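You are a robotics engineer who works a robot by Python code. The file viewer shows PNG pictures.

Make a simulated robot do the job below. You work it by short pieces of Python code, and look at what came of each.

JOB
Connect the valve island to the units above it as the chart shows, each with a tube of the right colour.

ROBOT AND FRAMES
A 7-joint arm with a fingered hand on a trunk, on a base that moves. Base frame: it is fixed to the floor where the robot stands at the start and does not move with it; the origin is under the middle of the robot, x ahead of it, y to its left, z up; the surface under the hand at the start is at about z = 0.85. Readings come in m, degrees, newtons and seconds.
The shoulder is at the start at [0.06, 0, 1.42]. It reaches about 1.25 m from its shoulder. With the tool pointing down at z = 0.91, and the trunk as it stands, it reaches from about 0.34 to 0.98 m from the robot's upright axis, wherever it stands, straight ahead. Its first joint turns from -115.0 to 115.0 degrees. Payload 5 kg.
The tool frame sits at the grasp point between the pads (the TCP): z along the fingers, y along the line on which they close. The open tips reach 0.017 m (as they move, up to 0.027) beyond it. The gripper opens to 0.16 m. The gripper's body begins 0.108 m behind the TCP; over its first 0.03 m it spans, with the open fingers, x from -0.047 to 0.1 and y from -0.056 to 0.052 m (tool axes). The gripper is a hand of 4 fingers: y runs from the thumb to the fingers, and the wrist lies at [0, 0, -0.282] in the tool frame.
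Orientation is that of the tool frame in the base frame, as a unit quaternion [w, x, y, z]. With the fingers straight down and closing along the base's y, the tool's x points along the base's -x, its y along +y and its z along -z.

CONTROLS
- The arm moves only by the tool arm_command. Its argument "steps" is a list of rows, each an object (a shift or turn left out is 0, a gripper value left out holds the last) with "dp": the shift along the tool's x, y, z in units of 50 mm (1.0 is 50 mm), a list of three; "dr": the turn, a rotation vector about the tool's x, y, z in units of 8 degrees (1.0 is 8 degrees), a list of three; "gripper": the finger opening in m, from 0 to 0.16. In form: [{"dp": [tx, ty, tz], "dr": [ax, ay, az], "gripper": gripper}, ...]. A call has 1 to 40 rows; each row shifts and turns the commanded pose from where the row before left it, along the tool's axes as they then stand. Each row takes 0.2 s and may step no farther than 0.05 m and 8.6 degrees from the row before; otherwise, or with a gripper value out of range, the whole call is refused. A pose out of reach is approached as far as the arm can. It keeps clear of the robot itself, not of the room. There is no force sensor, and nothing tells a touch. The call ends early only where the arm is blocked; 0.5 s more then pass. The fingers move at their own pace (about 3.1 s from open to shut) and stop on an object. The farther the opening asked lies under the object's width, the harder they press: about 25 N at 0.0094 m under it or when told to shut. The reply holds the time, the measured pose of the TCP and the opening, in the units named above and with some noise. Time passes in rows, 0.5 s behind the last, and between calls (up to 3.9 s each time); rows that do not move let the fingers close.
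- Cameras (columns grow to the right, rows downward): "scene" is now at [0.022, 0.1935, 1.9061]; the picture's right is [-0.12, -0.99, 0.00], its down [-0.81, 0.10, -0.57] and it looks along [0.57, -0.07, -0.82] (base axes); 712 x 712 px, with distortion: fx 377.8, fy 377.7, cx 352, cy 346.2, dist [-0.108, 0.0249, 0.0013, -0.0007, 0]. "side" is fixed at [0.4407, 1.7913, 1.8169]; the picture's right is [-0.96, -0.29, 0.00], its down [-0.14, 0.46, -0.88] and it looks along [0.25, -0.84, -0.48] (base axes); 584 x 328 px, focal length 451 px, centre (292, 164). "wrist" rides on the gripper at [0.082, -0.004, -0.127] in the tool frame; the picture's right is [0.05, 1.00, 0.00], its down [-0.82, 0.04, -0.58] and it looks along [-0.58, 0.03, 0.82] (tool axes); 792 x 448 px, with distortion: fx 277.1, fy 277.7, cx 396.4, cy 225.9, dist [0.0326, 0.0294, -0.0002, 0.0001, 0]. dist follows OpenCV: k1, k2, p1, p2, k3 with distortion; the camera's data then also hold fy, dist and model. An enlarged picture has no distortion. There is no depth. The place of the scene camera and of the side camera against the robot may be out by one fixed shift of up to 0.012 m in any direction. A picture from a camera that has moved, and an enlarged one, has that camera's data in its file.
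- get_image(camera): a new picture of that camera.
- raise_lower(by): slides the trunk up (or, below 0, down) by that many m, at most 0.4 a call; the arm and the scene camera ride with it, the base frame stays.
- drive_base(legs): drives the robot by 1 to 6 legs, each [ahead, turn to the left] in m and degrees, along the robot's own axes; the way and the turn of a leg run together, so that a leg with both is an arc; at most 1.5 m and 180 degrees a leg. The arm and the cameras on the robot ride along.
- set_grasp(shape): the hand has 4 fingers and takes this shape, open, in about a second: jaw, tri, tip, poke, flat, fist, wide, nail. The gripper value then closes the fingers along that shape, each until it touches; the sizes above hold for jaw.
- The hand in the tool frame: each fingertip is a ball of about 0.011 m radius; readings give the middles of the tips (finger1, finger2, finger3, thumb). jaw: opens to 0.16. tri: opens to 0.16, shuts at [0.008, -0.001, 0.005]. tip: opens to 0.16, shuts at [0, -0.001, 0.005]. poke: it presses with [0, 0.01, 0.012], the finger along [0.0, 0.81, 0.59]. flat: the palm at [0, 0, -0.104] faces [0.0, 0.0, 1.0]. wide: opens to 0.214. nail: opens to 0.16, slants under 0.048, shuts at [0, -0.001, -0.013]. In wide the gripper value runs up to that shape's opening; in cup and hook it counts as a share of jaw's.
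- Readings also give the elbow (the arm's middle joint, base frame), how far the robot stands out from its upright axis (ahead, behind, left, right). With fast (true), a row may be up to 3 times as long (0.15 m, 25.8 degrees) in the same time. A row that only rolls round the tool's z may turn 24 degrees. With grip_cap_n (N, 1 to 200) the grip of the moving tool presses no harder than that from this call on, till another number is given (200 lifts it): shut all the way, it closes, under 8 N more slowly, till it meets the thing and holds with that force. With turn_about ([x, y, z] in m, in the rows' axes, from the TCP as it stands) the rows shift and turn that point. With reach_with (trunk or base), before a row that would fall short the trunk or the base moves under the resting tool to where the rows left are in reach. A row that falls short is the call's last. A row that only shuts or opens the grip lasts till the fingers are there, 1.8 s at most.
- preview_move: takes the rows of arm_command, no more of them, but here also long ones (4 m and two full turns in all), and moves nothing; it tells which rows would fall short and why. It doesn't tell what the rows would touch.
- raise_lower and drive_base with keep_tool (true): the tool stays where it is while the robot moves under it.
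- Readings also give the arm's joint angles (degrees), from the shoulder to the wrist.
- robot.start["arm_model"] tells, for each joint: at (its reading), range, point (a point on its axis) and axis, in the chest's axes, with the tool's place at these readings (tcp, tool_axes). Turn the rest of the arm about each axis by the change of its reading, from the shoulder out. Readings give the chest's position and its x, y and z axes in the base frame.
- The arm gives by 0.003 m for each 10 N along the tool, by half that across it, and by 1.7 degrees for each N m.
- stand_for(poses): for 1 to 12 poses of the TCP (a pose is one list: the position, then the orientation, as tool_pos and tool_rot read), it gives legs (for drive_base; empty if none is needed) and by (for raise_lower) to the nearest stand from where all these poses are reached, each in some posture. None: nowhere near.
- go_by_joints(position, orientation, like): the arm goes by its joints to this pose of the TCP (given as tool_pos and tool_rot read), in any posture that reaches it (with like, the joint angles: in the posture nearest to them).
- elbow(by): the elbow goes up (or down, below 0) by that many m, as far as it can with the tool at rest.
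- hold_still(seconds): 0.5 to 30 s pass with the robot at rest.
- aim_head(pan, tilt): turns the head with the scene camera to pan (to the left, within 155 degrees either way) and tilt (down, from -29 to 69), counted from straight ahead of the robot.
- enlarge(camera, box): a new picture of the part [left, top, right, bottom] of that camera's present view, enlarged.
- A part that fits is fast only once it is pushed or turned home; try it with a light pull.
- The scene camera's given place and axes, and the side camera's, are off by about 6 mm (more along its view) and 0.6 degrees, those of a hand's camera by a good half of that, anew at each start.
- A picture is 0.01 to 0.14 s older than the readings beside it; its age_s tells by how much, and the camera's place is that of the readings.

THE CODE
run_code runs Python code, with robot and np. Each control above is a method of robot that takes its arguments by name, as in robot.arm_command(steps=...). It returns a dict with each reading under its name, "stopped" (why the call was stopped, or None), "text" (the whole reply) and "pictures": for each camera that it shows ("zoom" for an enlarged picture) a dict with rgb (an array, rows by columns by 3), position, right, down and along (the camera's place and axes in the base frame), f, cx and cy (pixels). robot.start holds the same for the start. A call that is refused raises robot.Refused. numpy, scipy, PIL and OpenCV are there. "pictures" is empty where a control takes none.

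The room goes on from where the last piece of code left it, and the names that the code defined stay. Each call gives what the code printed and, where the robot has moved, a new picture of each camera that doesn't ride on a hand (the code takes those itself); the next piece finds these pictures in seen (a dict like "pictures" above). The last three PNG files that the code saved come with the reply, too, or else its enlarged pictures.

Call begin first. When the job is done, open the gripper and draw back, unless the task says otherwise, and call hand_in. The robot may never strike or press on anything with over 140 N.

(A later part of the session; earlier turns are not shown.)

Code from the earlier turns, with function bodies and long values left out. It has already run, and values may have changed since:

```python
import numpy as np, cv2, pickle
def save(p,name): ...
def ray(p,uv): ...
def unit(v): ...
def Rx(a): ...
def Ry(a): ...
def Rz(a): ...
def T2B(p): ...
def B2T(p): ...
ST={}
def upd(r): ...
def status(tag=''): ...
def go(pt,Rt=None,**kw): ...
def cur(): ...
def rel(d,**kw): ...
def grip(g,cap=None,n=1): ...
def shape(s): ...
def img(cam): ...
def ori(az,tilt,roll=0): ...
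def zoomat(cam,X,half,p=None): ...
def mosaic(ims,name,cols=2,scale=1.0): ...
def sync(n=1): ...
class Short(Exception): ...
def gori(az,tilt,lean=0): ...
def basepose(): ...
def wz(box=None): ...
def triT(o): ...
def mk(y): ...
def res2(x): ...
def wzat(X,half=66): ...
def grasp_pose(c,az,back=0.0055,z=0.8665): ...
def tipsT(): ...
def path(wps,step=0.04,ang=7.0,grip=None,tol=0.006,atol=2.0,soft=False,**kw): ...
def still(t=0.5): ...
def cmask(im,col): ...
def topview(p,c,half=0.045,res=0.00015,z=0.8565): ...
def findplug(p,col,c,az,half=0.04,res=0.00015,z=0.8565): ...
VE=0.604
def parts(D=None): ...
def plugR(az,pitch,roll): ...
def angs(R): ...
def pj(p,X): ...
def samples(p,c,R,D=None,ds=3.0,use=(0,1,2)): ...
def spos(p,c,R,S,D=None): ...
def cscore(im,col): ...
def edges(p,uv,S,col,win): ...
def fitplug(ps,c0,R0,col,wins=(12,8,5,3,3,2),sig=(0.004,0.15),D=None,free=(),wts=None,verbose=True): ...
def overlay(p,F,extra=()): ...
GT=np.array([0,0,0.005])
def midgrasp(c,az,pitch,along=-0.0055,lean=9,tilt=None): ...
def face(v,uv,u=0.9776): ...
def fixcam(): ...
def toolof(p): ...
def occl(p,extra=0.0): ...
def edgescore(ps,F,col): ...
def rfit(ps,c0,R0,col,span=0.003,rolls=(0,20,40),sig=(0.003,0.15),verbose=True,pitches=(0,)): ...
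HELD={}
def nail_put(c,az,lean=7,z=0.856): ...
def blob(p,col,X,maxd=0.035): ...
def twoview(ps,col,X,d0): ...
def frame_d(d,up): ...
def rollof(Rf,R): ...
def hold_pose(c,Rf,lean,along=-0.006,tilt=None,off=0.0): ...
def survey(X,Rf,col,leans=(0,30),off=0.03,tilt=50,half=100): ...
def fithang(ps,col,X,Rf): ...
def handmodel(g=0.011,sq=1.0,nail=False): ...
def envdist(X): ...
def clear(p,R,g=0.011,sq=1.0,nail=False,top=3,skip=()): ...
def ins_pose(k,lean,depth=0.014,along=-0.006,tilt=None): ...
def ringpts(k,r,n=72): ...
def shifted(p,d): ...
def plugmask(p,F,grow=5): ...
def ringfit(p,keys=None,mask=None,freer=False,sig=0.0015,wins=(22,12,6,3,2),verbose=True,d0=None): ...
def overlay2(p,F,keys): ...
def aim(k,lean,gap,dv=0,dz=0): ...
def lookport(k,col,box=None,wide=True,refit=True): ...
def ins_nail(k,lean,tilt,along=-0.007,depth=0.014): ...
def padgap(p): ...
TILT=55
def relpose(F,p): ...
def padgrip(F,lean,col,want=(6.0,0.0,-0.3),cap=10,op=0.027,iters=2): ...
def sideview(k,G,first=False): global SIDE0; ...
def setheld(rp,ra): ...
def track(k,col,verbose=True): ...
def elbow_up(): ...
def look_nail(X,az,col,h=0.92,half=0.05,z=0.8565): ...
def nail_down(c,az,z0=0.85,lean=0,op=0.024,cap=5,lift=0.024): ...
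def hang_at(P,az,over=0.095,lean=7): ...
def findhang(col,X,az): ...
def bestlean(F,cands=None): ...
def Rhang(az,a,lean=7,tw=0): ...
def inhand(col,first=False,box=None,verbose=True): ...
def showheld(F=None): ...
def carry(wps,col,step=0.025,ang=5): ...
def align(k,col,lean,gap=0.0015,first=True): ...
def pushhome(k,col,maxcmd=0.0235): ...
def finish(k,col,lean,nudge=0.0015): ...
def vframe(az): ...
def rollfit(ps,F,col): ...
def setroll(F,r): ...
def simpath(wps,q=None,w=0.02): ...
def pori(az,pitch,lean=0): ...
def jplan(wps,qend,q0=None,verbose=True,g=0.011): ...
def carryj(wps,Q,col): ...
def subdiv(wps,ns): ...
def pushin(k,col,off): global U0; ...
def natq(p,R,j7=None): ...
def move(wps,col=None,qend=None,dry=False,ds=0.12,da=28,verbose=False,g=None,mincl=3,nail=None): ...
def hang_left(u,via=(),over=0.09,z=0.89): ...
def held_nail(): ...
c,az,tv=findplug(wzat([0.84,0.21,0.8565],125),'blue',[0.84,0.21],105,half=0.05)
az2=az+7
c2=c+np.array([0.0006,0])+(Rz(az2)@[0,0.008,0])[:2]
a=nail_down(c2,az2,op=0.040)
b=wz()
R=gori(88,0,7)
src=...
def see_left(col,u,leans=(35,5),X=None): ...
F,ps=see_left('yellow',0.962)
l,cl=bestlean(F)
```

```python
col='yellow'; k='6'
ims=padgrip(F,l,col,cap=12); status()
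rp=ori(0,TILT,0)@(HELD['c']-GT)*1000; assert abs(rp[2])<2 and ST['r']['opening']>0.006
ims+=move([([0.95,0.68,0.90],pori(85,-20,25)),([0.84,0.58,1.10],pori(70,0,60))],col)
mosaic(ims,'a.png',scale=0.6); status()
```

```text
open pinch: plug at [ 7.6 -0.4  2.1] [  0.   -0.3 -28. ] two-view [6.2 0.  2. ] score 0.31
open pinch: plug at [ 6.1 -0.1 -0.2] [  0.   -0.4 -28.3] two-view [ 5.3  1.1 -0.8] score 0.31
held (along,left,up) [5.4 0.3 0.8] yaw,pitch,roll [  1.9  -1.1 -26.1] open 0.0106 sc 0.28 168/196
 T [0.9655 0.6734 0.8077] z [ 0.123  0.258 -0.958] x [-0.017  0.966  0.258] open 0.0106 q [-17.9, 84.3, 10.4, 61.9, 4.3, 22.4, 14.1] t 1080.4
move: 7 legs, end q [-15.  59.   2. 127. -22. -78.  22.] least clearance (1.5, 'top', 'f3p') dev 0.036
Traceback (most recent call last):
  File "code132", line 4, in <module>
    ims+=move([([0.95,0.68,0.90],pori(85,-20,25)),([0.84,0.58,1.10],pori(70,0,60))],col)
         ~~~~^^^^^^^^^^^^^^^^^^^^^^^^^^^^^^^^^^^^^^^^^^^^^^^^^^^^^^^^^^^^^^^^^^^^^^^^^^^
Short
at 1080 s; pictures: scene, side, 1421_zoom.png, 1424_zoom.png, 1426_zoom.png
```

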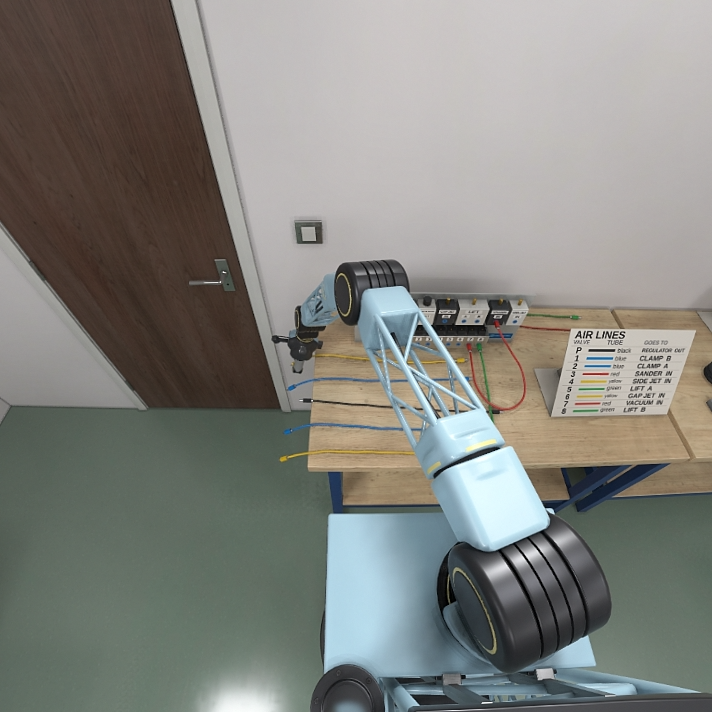

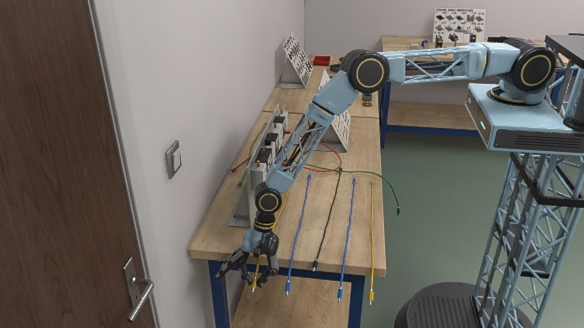

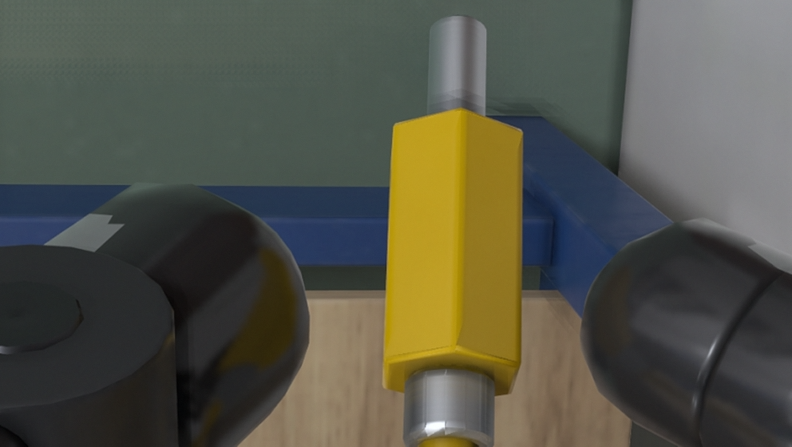

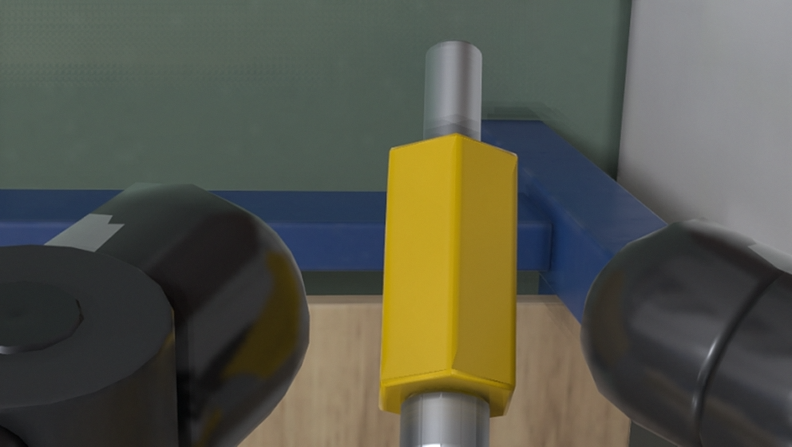

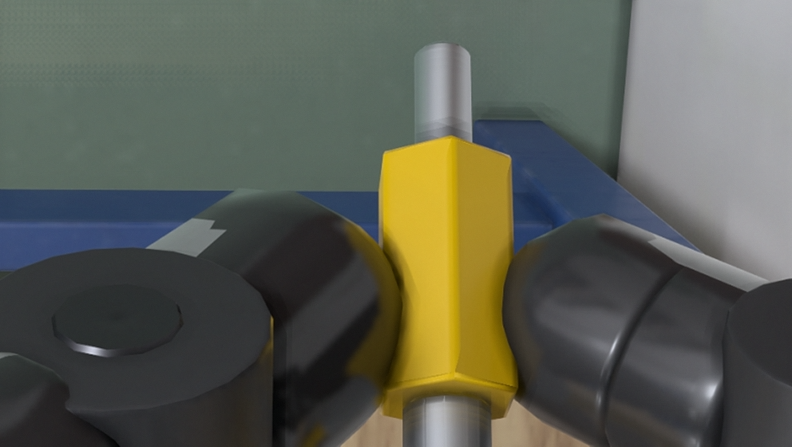

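```python
rel([0,0.004,0.07],step=0.015)
ims=move([([0.95,0.68,0.92],pori(85,-20,25)),([0.84,0.58,1.10],pori(70,0,60))],col,da=20)
mosaic(ims,'a.png',scale=0.6); status()
```

```text
move: 7 legs, end q [-15.  59.   1. 127. -22. -78.  22.] least clearance (38.4, 'top', 'f3') dev 0.010
held (along,left,up) [ 5.8  0.2 -0.4] yaw,pitch,roll [  1.9   2.5 -27. ] open 0.0107 sc 0.32 184/192
held (along,left,up) [ 5.9  0.  -0.1] yaw,pitch,roll [ 1.9  4.6 29.3] open 0.0107 sc 0.28 181/205
 T [0.84   0.5797 1.1001] z [ 0.748  0.599 -0.287] x [-0.467  0.781  0.413] open 0.0107 q [-13.8, 58.9, 2.9, 126.7, -22.3, -77.4, 21.0] t 1092.2
at 1092 s; pictures: scene, side, a.png
```

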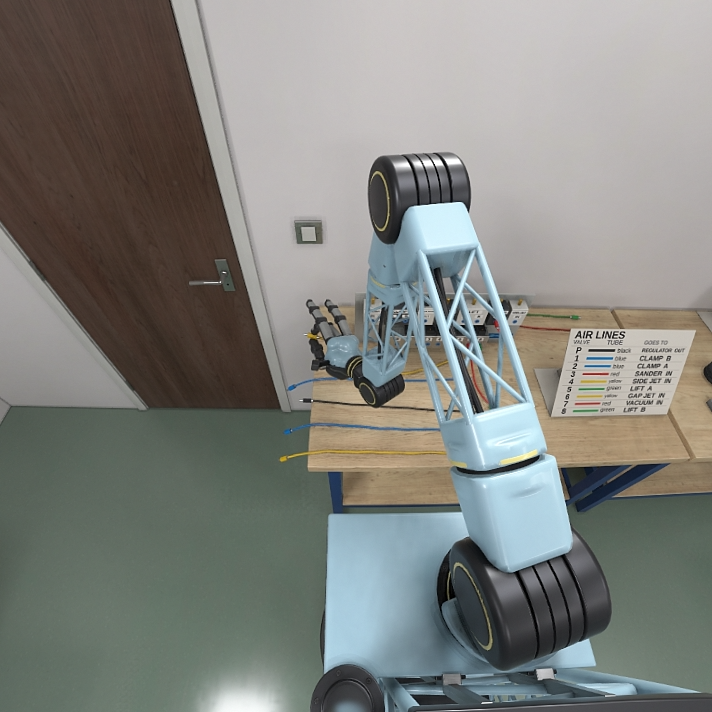

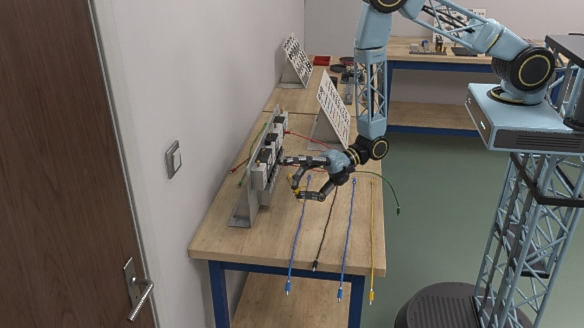

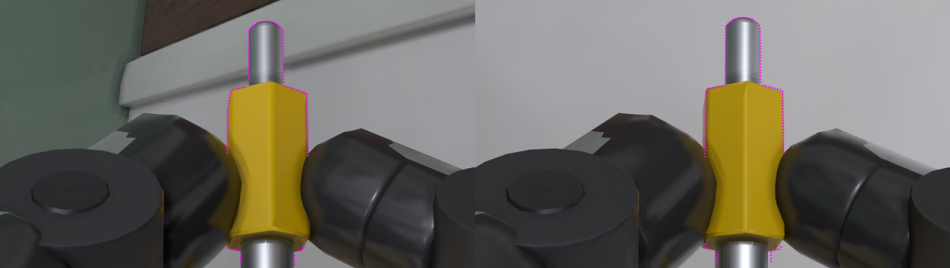

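```python
def trunk(by):
    r=upd(robot.raise_lower(by=by)); sync()
def fwd(d):
    r=upd(robot.drive_base(legs=[[float(d),0]])); sync()
ims=move([([0.90,0.36,1.33],pori(40,5,70))],col,ds=0.16)
trunk(0.15); a,Fh=inhand(col); print(cur()[0])
fwd(-0.24); a,Fh=inhand(col); ims.append(overlay(a,Fh)); print(cur()[0],basepose())
mosaic(ims,'a.png',scale=0.6); status()
```

```text
move: 3 legs, end q [  5.  34.  12. 138.  -2. -74.  13.] least clearance (99,) dev 0.003
held (along,left,up) [ 6.  -0.1  0.2] yaw,pitch,roll [ 0.9 10.3 29.7] open 0.0107 sc 0.23 182/213
held (along,left,up) [ 6.  -0.3  0.8] yaw,pitch,roll [ -0.9  19.9 -29.4] open 0.0107 sc 0.23 193/213
[0.8998 0.3596 1.4795]
held (along,left,up) [ 5.8 -0.6  0.8] yaw,pitch,roll [ -1.8  25.4 -27.9] open 0.0107 sc 0.22 172/210
[0.657  0.3624 1.4795] (array([-0.1024,  0.2829,  1.5713]), np.float64(0.16277806210450038))
 T [0.6574 0.3627 1.4798] z [ 0.984  0.124 -0.125] x [-0.077  0.94   0.331] open 0.0107 q [4.7, 34.1, 11.6, 137.7, -1.4, -73.9, 13.1] t 1108.3
at 1109 s; pictures: scene, side, a.png
```

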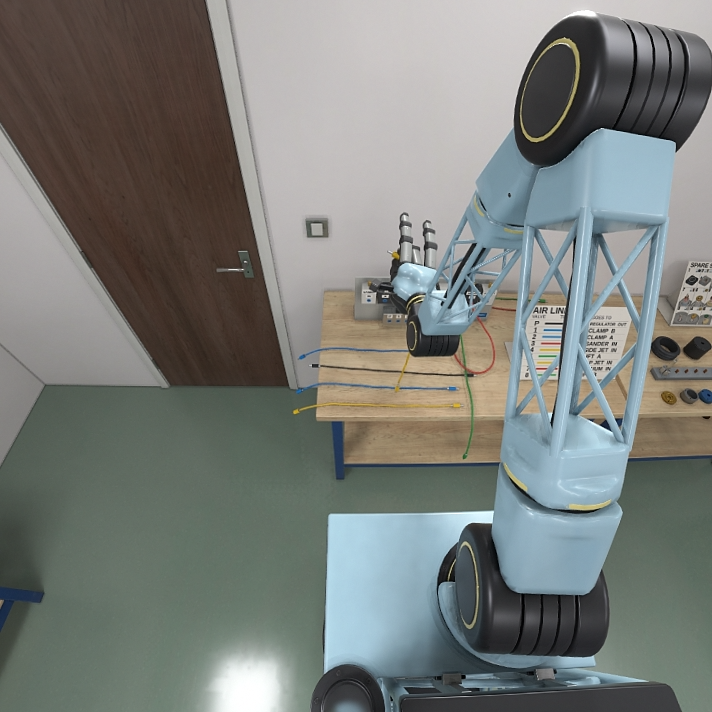

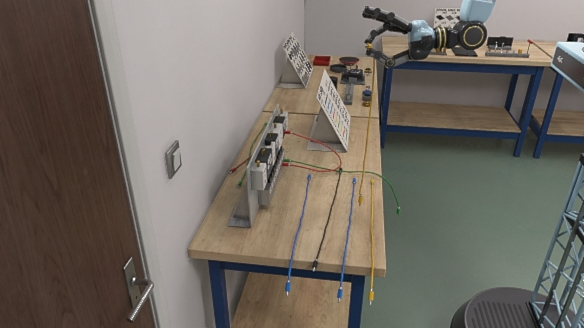

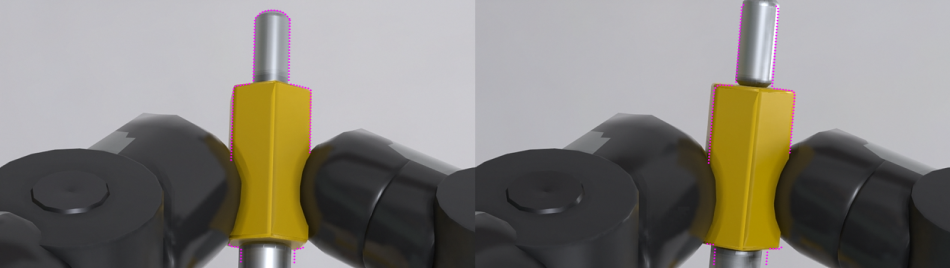

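```python
ims=move([([0.60,0.22,1.47],pori(15,0,115))],col,ds=0.16,verbose=True)
for i in range(8):
    if angs(ori(0,TILT,0)@HELD['R'])[1]<2: break
    still(1.5); a,Fh=inhand(col)
ims.append(overlay(a,Fh)); mosaic(ims,'a.png',scale=0.6); status()
```

```text
[0.629 0.291 1.475] [ -8.  39.  -2. 141.  13. -91.  -1.] err 0.0000 dev 0.007 1 deg (99,)
[0.6  0.22 1.47] [ -17.   51.  -15.  139.   28. -107.   -6.] err 0.0000 dev 0.009 1 deg (99,)
move: 2 legs, end q [ -17.   51.  -15.  139.   28. -107.   -6.] least clearance (99,) dev 0.009
Traceback (most recent call last):
  File "code135", line 1, in <module>
    ims=move([([0.60,0.22,1.47],pori(15,0,115))],col,ds=0.16,verbose=True)
Refused: it found no way there; nothing moved
at 1115 s; pictures: scene, side
```

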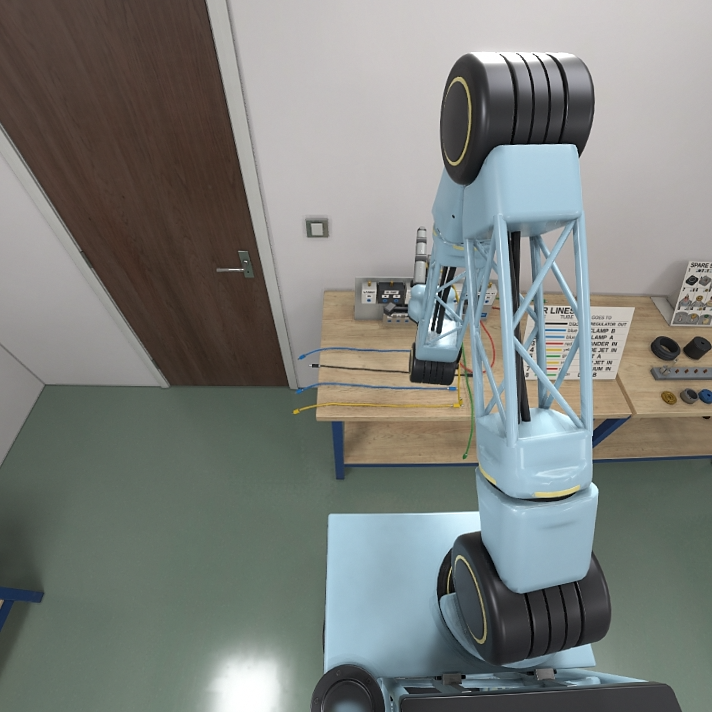

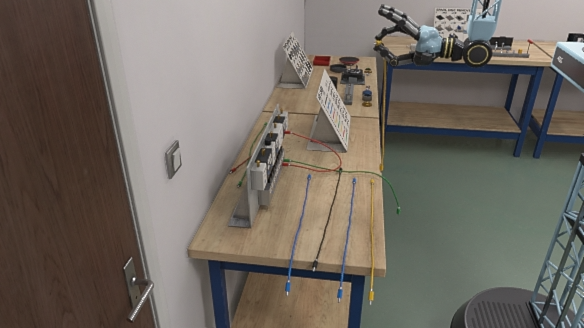

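```python
a,Fh=inhand(col); status()
def gup(R):
    d=HELD['R'][:,0]; up=unit(np.cross(d,[0,-1,0])); return float((R@up)@[0,0,-1])
p,R=cur(); print([ (r,round(gup(R@Rz(r)),2)) for r in (-40,-20,0,20,40)], unit(np.cross(HELD['R'][:,0],[0,-1,0])))
r=max((-40,40),key=lambda r:gup(R@Rz(r)))
go(p,R@Rz(r),ang=5); a,Fh=inhand(col)
for i in range(10):
    if angs(ori(0,TILT,0)@HELD['R'])[1]<3: break
    still(2.0); a,Fh=inhand(col)
save(overlay(a,Fh),'a.png'); status()
```

```text
held (along,left,up) [ 5.3 -0.2  2.8] yaw,pitch,roll [ -5.3  40.3 -21. ] open 0.0107 sc 0.25 206/209
 T [0.6287 0.2912 1.4738] z [ 0.993 -0.112  0.021] x [ 0.113  0.993 -0.032] open 0.0107 q [-7.8, 39.6, -2.2, 140.6, 12.7, -91.1, -0.5] t 1114.5
[(-40, 0.19), (-20, 0.11), (0, 0.03), (20, -0.06), (40, -0.13)] [ 0.2516  0.     -0.9678]
held (along,left,up) [ 6.  -0.3  1.9] yaw,pitch,roll [ -5.7  39.5 -19.6] open 0.0107 sc 0.25 206/215
held (along,left,up) [ 6.  -0.4  1.9] yaw,pitch,roll [ -5.7  39.4 -19.6] open 0.0107 sc 0.25 205/215
held (along,left,up) [ 6.  -0.4  1.9] yaw,pitch,roll [ -5.7  39.5 -19.6] open 0.0107 sc 0.25 206/215
held (along,left,up) [ 5.9 -0.3  2. ] yaw,pitch,roll [ -5.7  39.4 -19.7] open 0.0107 sc 0.25 204/214
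held (along,left,up) [ 6.  -0.4  1.9] yaw,pitch,roll [ -5.7  39.4 -19.5] open 0.0107 sc 0.25 201/214
held (along,left,up) [ 5.9 -0.3  2. ] yaw,pitch,roll [ -5.7  39.5 -19.7] open 0.0107 sc 0.25 206/214
held (along,left,up) [ 6.  -0.3  1.9] yaw,pitch,roll [ -5.7  39.5 -19.6] open 0.0107 sc 0.25 201/213
held (along,left,up) [ 5.9 -0.4  2. ] yaw,pitch,roll [ -5.7  39.  -19.6] open 0.0107 sc 0.25 197/209
held (along,left,up) [ 6.1 -0.4  1.8] yaw,pitch,roll [ -5.7  39.4 -19.4] open 0.0107 sc 0.25 201/214
held (along,left,up) [ 6.  -0.3  1.9] yaw,pitch,roll [ -5.7  39.4 -19.6] open 0.0107 sc 0.25 206/215
held (along,left,up) [ 6.1 -0.4  1.8] yaw,pitch,roll [ -5.7  39.4 -19.4] open 0.0107 sc 0.25 200/213
 T [0.6287 0.2909 1.4751] z [ 0.992 -0.122  0.023] x [ 0.107  0.739 -0.666] open 0.0107 q [-17.9, 40.4, -12.7, 140.5, 15.4, -89.4, -33.8] t 1148.6
at 1149 s; pictures: scene, side, a.png
```

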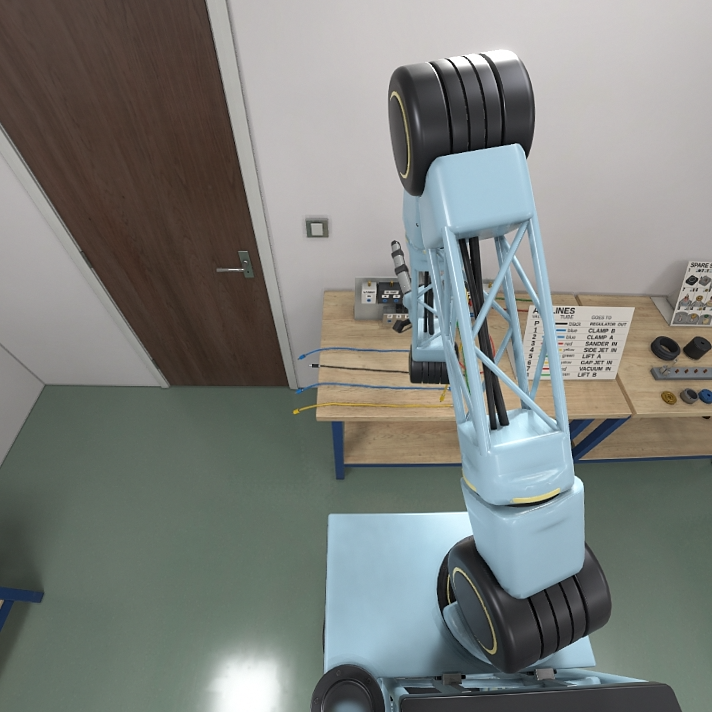

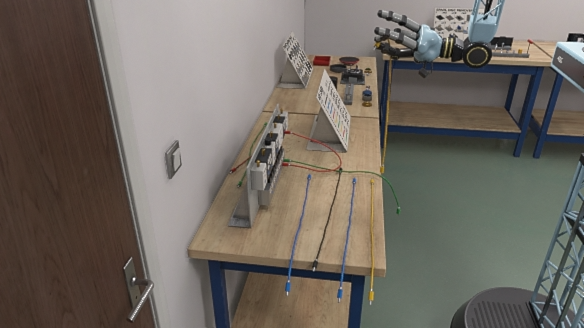

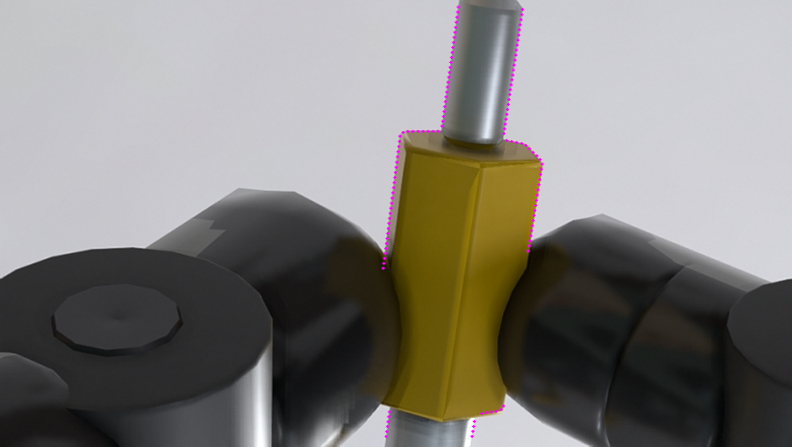

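```python
p,R=cur(); go(p,R@Rz(40),ang=5); grip(0.0,cap=16)
move([([0.72,0.34,1.47],pori(35,-10,65)),([0.80,0.44,1.34],pori(55,-25,45)),([0.84,0.53,1.16],pori(65,-40,30))],ds=0.1); a,Fh=inhand(col); status()
r=upd(robot.drive_base(legs=[[0.24,0]],keep_tool=True)); r=upd(robot.raise_lower(by=-0.17,keep_tool=True)); sync(); status(); print(basepose()); a,Fh=inhand(col)
```

```text
move: 7 legs, end q [-13.  65.   3.  75.   3.  15.  13.] least clearance (99,) dev 0.004
held (along,left,up) [13.  -1.4 -9.5] yaw,pitch,roll [ -2.7  34.7 -12.1] open 0.0101 sc 0.22 175/198
 T [0.8402 0.5291 1.1606] z [ 0.39   0.157 -0.907] x [0.008 0.985 0.174] open 0.0101 q [-12.5, 65.1, 3.2, 75.3, 2.8, 15.0, 13.4] t 1161.5
 T [0.8384 0.5308 1.1594] z [ 0.392  0.159 -0.906] x [0.007 0.984 0.176] open 0.0101 q [-20.1, 32.9, 0.5, 118.1, 5.0, 4.0, 18.2] t 1170.6
(array([0.1381, 0.2842, 1.4011]), np.float64(0.15711253306644182))
held (along,left,up) [5.5 0.  2.7] yaw,pitch,roll [ -2.   45.9 -21.1] open 0.0101 sc 0.25 204/209
at 1171 s; pictures: scene, side, 1488_zoom.png, 1493_zoom.png
```

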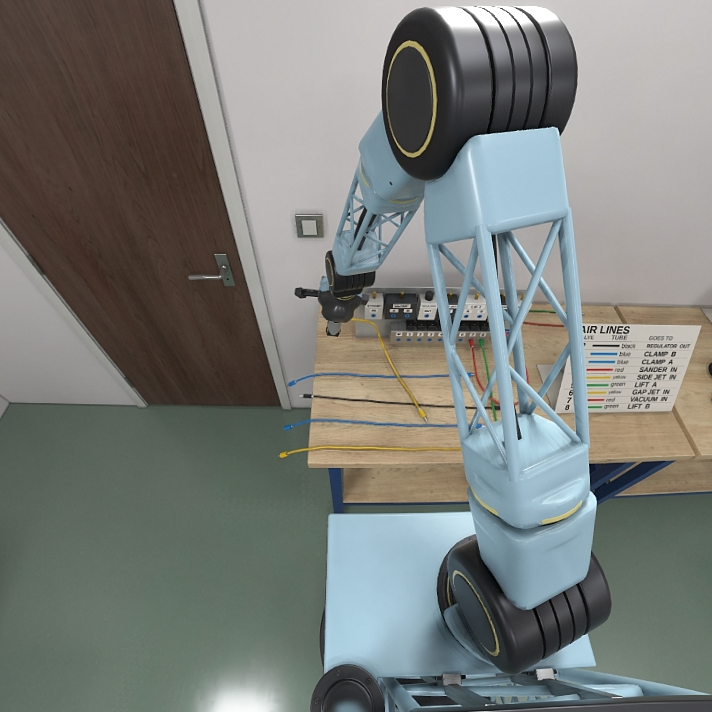

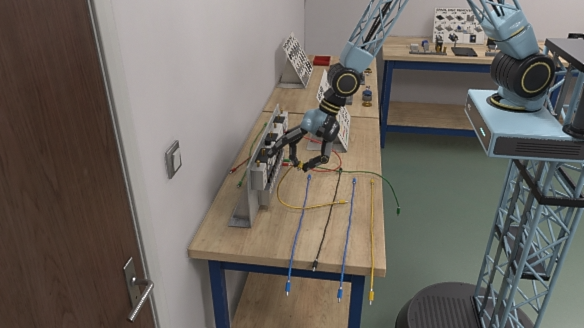

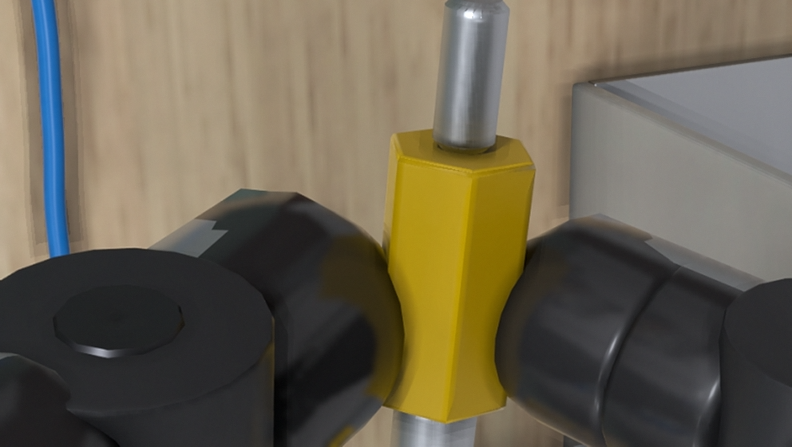

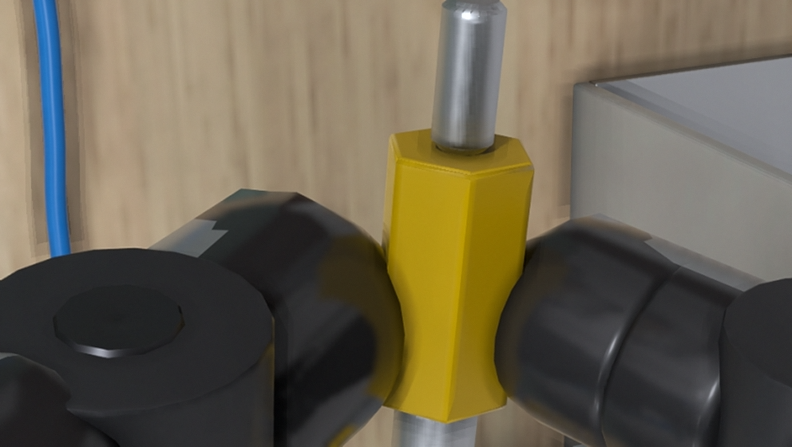

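```python
move([([0.93,0.63,1.0],gori(75,8,15)),([0.985,0.695,0.875],gori(78,0,10)),([0.985,0.688,0.825],gori(78,-5,10))],ds=0.1)
a=wz(); grip(0.02); grip(0.045); rel([0,0.0,0.08],step=0.012,soft=True); still(1.5); status(); b=wz()
mosaic([a,b],'a.png',cols=1)
```

```text
move: 6 legs, end q [-32.  86.  -4.  47. -10.  43.  51.] least clearance (23.1, 'top', 'f3') dev 0.003
 T [0.9857 0.6881 0.9048] z [ 0.154 -0.118 -0.981] x [ 0.218  0.972 -0.083] open 0.0449 q [-32.3, 78.3, -4.7, 54.9, -8.6, 43.1, 50.2] t 1185.9
at 1186 s; pictures: scene, side, a.png
```

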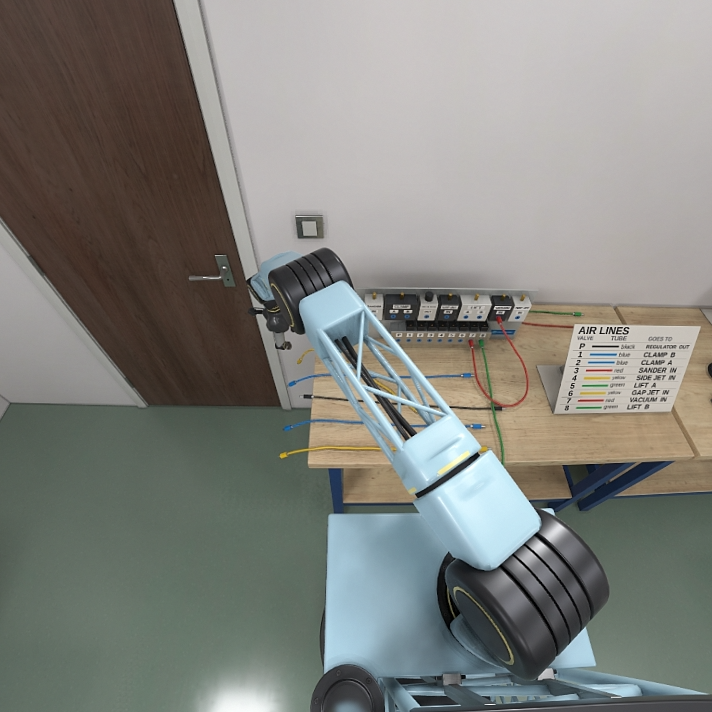

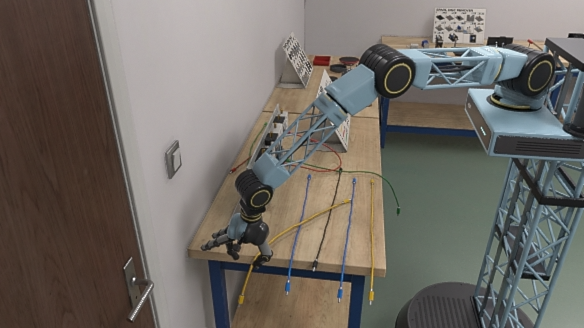

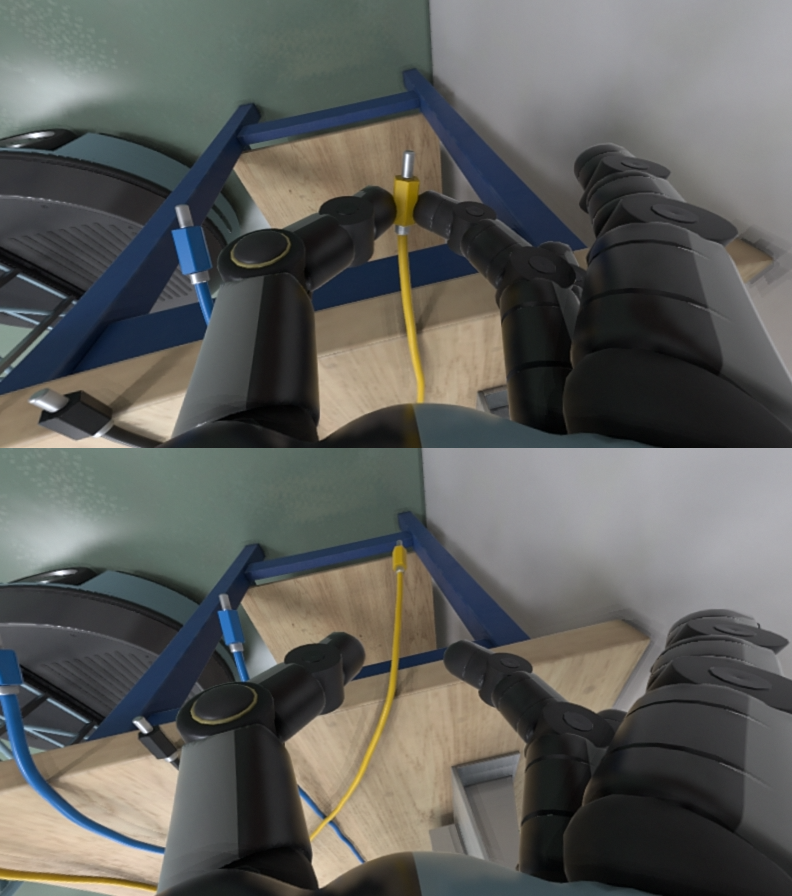

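```python
w=wz(); sd=img('side')
X,e=triT([(w,(399,558-448)),(sd,(242,299))]); print(X,e)
sd=zoomat('side',X,40); w=wzat(X,100); bs=[blob(w,col,X),blob(sd,col,X)]; print(bs)
X,d=twoview([w,sd],col,X,[0,0.5,-0.8])
Rf=frame_d(d,[0.1,1,1]); print(angs(Rf)); 
for l in (0,30,60):
    p,R=hold_pose(X,Rf,l); print(l,clear(p,R,0.03,0),natq(p,R).round(0))
```

```text
[1.0119 0.6809 0.7325] [0.001, 0.001]
[(array([394.2125, 216.1217]), array([-0.0034,  1.    ])), (array([284.8281, 169.2117]), array([-0.2602,  0.9656]))]
twoview c [1.014  0.6816 0.7298] [0.0021, 0.0021] d [ 0.2164  0.3198 -0.9224]
[ 55.9148 -67.2869 -21.6734]
0 [(21.1, 'top', 'f3p'), (55.3, 'apron', 'f3'), (57.0, 'wall', 'f1')] [ -28.  109.   24.   10.  137.  -62. -124.]
30 [(55.1, 'top', 'palm'), (71.6, 'wall', 'f3'), (99.0, 'apron', 'thp')] [-36. 101.  -9.  31. -26.  43.  44.]
60 [(27.6, 'top', 'palm'), (62.5, 'apron', 'thp'), (102.1, 'wall', 'f3')] [-47.  97. -28.  55. -34.  13.  47.]
at 1186 s; pictures: 1511_zoom.png, 1513_zoom.png
```

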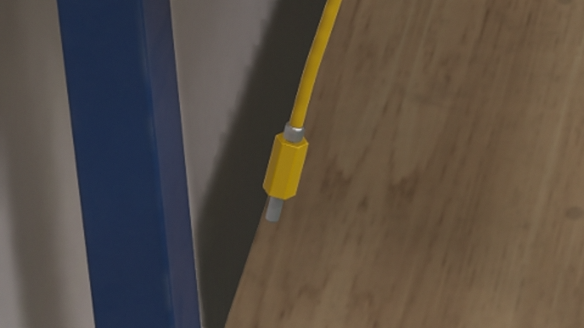

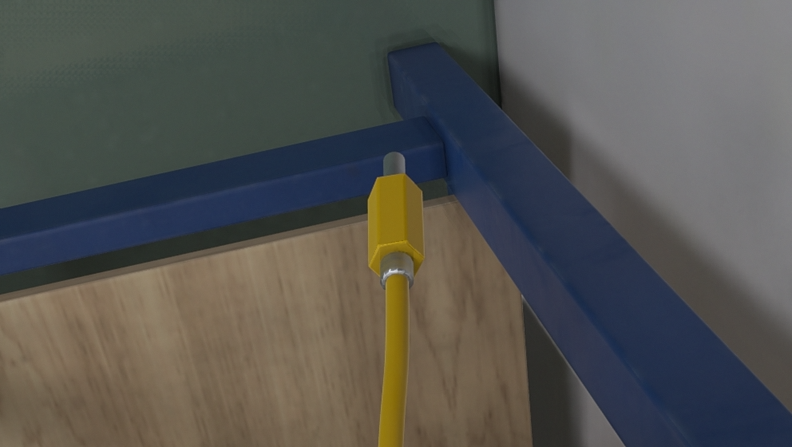

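```python
for t in (35,40,45,50,55,60,65):
    b=max((min(c_[0] for c_ in clear(*ins_pose('6',l,tilt=t),top=6) if c_[2] not in('thn','f2n')),l) for l in range(28,56,2)); print(t,b,clear(*ins_pose('6',b[1],tilt=t),top=4))
r=upd(robot.raise_lower(by=-0.10,keep_tool=True)); sync()
p,R=hold_pose(X,Rf,45,off=0.07,tilt=50); move([(p+[0,0,0.05],R)],g=0.075); go(p,R,grip=0.075,step=0.02)
ps=survey(X,Rf,col,leans=(45,18)); F=fithang(ps,col,X,Rf); r,pk=rollfit(ps,F,col)
if pk>3: setroll(F,r)
mosaic([overlay(p,F) for p in ps],'a.png',cols=1); l,cl=bestlean(F); status()
```

```text
35 (5.4, 48) [(4.5, 'plug7', 'f2n'), (5.4, 'units', 'f1p'), (6.0, 'island', 'thn'), (7.2, 'sol', 'f1')]
40 (6.7, 46) [(4.4, 'plug7', 'f2n'), (5.2, 'island', 'thn'), (6.7, 'units', 'f1'), (6.9, 'sol', 'f1')]
45 (6.6, 44) [(4.4, 'plug7', 'f2n'), (4.6, 'island', 'thn'), (6.6, 'sol', 'f1'), (8.1, 'units', 'f1')]
50 (6.8, 44) [(4.0, 'island', 'thn'), (5.0, 'plug7', 'f2n'), (6.8, 'units', 'f1'), (8.2, 'sol', 'f1')]
55 (7.7, 42) [(3.5, 'island', 'thn'), (5.2, 'plug7', 'f2n'), (7.7, 'units', 'f1'), (8.2, 'sol', 'f1')]
60 (8.3, 40) [(3.1, 'island', 'thn'), (5.4, 'plug7', 'f2n'), (8.3, 'sol', 'f1'), (8.4, 'top', 'thp')]
65 (7.6, 38) [(2.8, 'island', 'thn'), (5.7, 'plug7', 'f2n'), (7.6, 'top', 'thp'), (8.6, 'sol', 'f1')]
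move: 2 legs, end q [-48.  81. -15.  61. -38.  34.  53.] least clearance (80.7, 'top', 'f2n') dev 0.003
twoview c [1.0132 0.6768 0.7238] [0.0004, 0.0004] d [ 0.2003  0.3504 -0.9149]
hang c [1.0131 0.6762 0.7246] az,pitch [ 60.7 -66. ] roll -10.9 n 371 325 [(-11, 0.32), (-22, 0.29), (-22, 0.29), (-11, 0.32)]
roll by inner edges -18.0 (outline -11) peak/median 3.7
lean (48.0, 0, (29.1, 'top', 'palm'))
 T [1.0066 0.7098 0.7482] z [ 0.251 -0.365 -0.897] x [ 0.04   0.929 -0.367] open 0.0742 q [-36.6, 98.3, -6.6, 21.4, -22.0, 63.6, 47.6] t 1195.4
at 1195 s; pictures: scene, side, a.png
```

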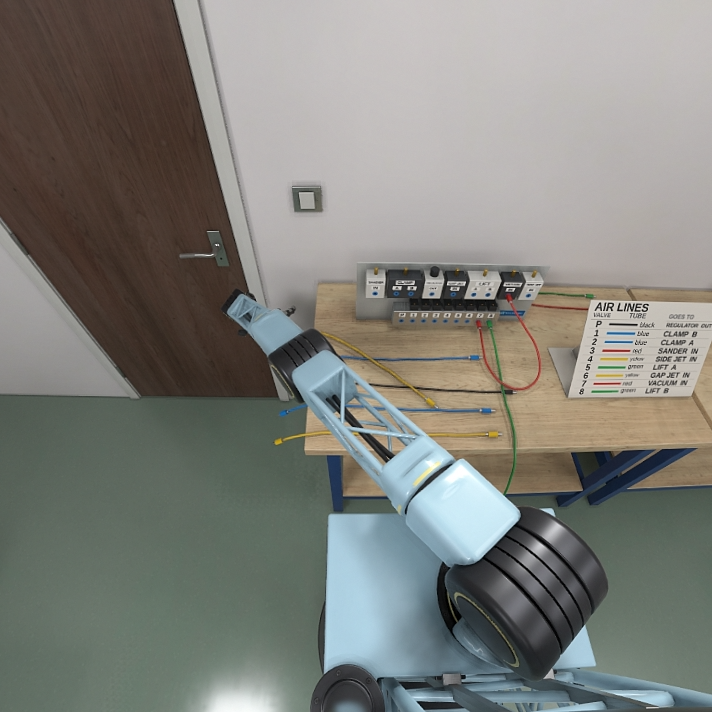

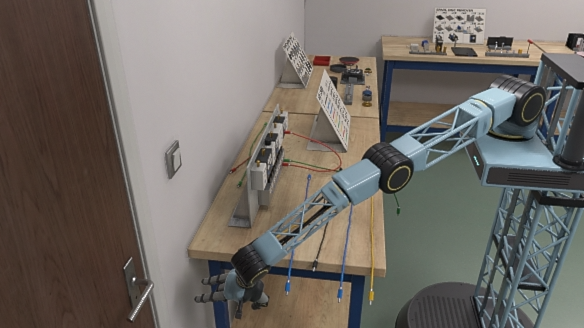

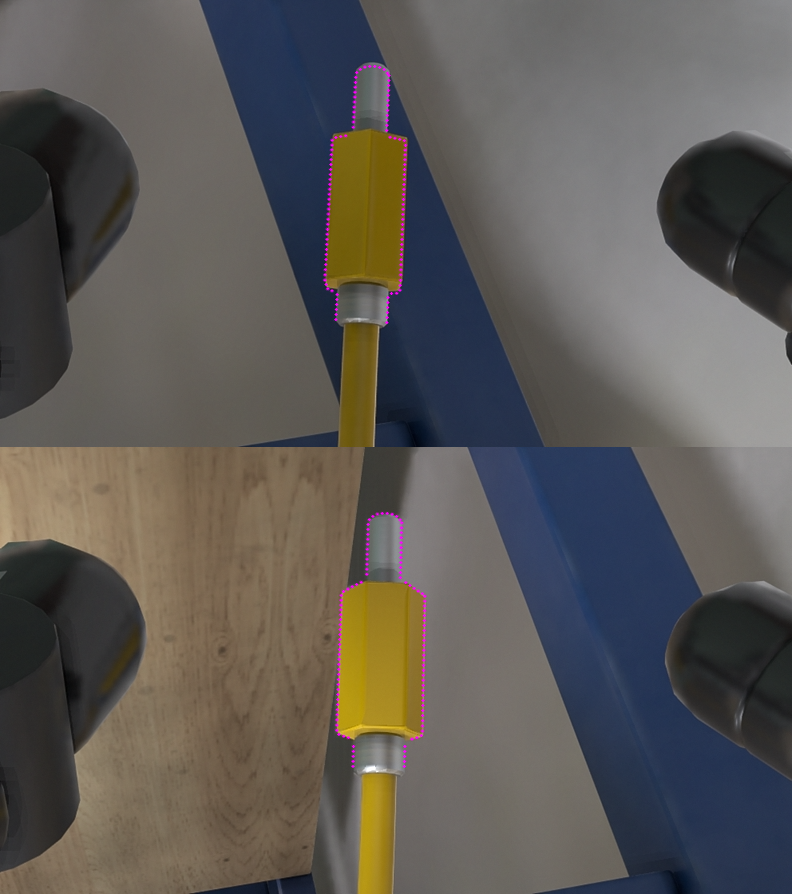

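```python
setroll(F,-15); l=45
ims=padgrip(F,l,col,cap=18); status()
rp=ori(0,TILT,0)@(HELD['c']-GT)*1000; assert abs(rp[2])<2 and ST['r']['opening']>0.006
rel([-0.005,0.025,0.08],step=0.015)
ims+=move([([0.985,0.71,0.91],pori(72,-30,30)),([0.88,0.58,1.02],pori(60,-5,35))],col,da=20)
mosaic(ims,'a.png',scale=0.6); status()
```

```text
open pinch: plug at [ 5.8 -0.1  1.3] [ -0.   -0.2 -28.8] two-view [6.7 0.3 1.3] score 0.35
open pinch: plug at [ 6.5 -0.6  0.5] [ -0.   -0.2 -28.8] two-view [ 6.7 -0.9 -0.4] score 0.35
open pinch: plug at [ 6.3  0.5 -0.7] [ -0.   -0.2 -28.8] two-view [ 5.5 -0.5 -0.9] score 0.35
held (along,left,up) [5.3 1.  0.1] yaw,pitch,roll [  2.6  -0.6 -26.6] open 0.0089 sc 0.28 169/179
 T [1.009  0.6762 0.7349] z [ 0.489 -0.173 -0.855] x [-0.345  0.862 -0.371] open 0.0089 q [-40.2, 84.6, -13.7, 60.3, -35.5, 23.0, 46.0] t 1202.9
move: 6 legs, end q [-13.  48.   4. 123. -21. -47.  48.] least clearance (61.3, 'top', 'thp') dev 0.006
held (along,left,up) [ 5.8  0.9 -0.8] yaw,pitch,roll [  2.7   1.3 -27.1] open 0.0089 sc 0.32 155/157
held (along,left,up) [ 6.   0.9 -0.8] yaw,pitch,roll [  3.3   2.7 -27.8] open 0.0088 sc 0.26 130/158
 T [0.8789 0.5804 1.021 ] z [ 0.671  0.506 -0.543] x [-0.088  0.781  0.619] open 0.0088 q [-11.8, 47.5, 5.9, 122.9, -20.9, -46.5, 46.7] t 1212.7
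at 1213 s; pictures: scene, side, a.png
```

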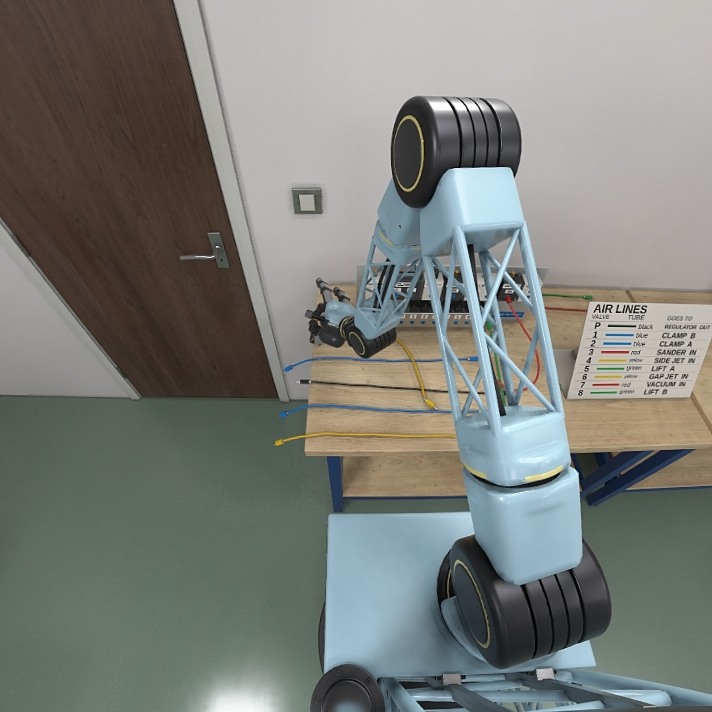

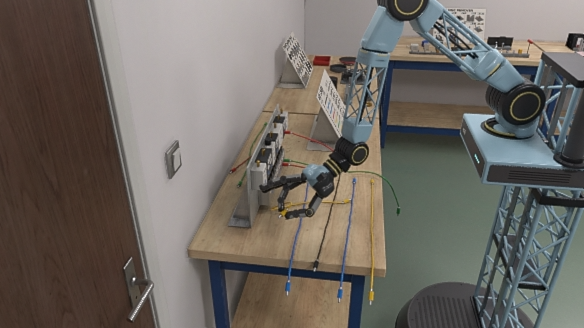

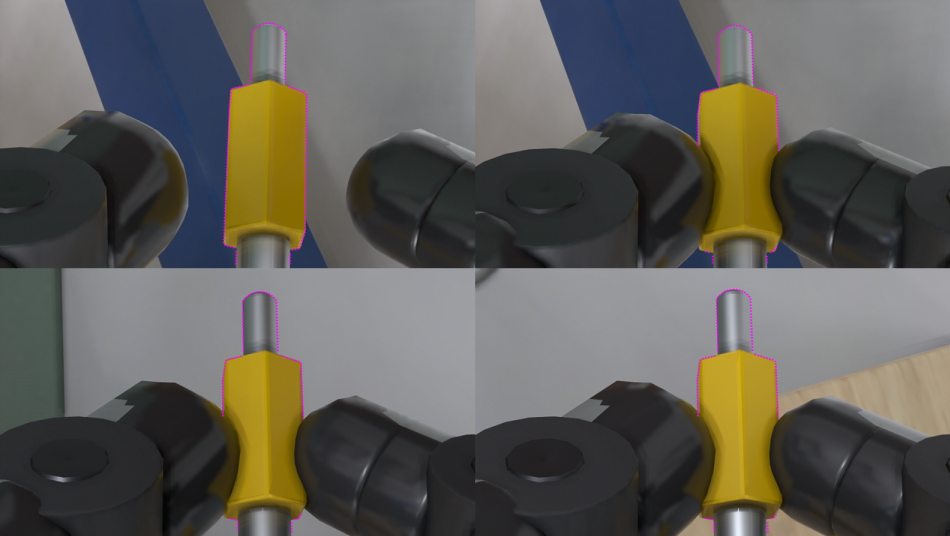

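```python
r=upd(robot.raise_lower(by=0.13,keep_tool=True)); sync()
ims=move([([0.86,0.50,1.08],pori(15,0,35)),([0.86,0.28,1.08],pori(-5,-5,38))],col); s1=zoomat('side',[0.78,0.25,0.9],110)
mosaic(ims,'a.png',scale=0.6); save(s1,'b.png'); status()
```

```text
move: 6 legs, end q [-11.  56.   3. 126.  43. -62.  43.] least clearance (48.4, 'units', 'f3') dev 0.007
held (along,left,up) [ 6.3  0.5 -1.1] yaw,pitch,roll [ 3.7  6.5 29.5] open 0.0089 sc 0.22 169/197
held (along,left,up) [ 6.   0.9 -0.1] yaw,pitch,roll [  1.4   7.5 -25.6] open 0.0089 sc 0.26 156/191
 T [0.8599 0.2797 1.0797] z [ 0.743 -0.42  -0.521] x [0.67  0.446 0.594] open 0.0089 q [-10.6, 55.9, 3.5, 125.8, 42.6, -61.8, 43.1] t 1224.7
at 1227 s; pictures: scene, side, a.png, b.png
```

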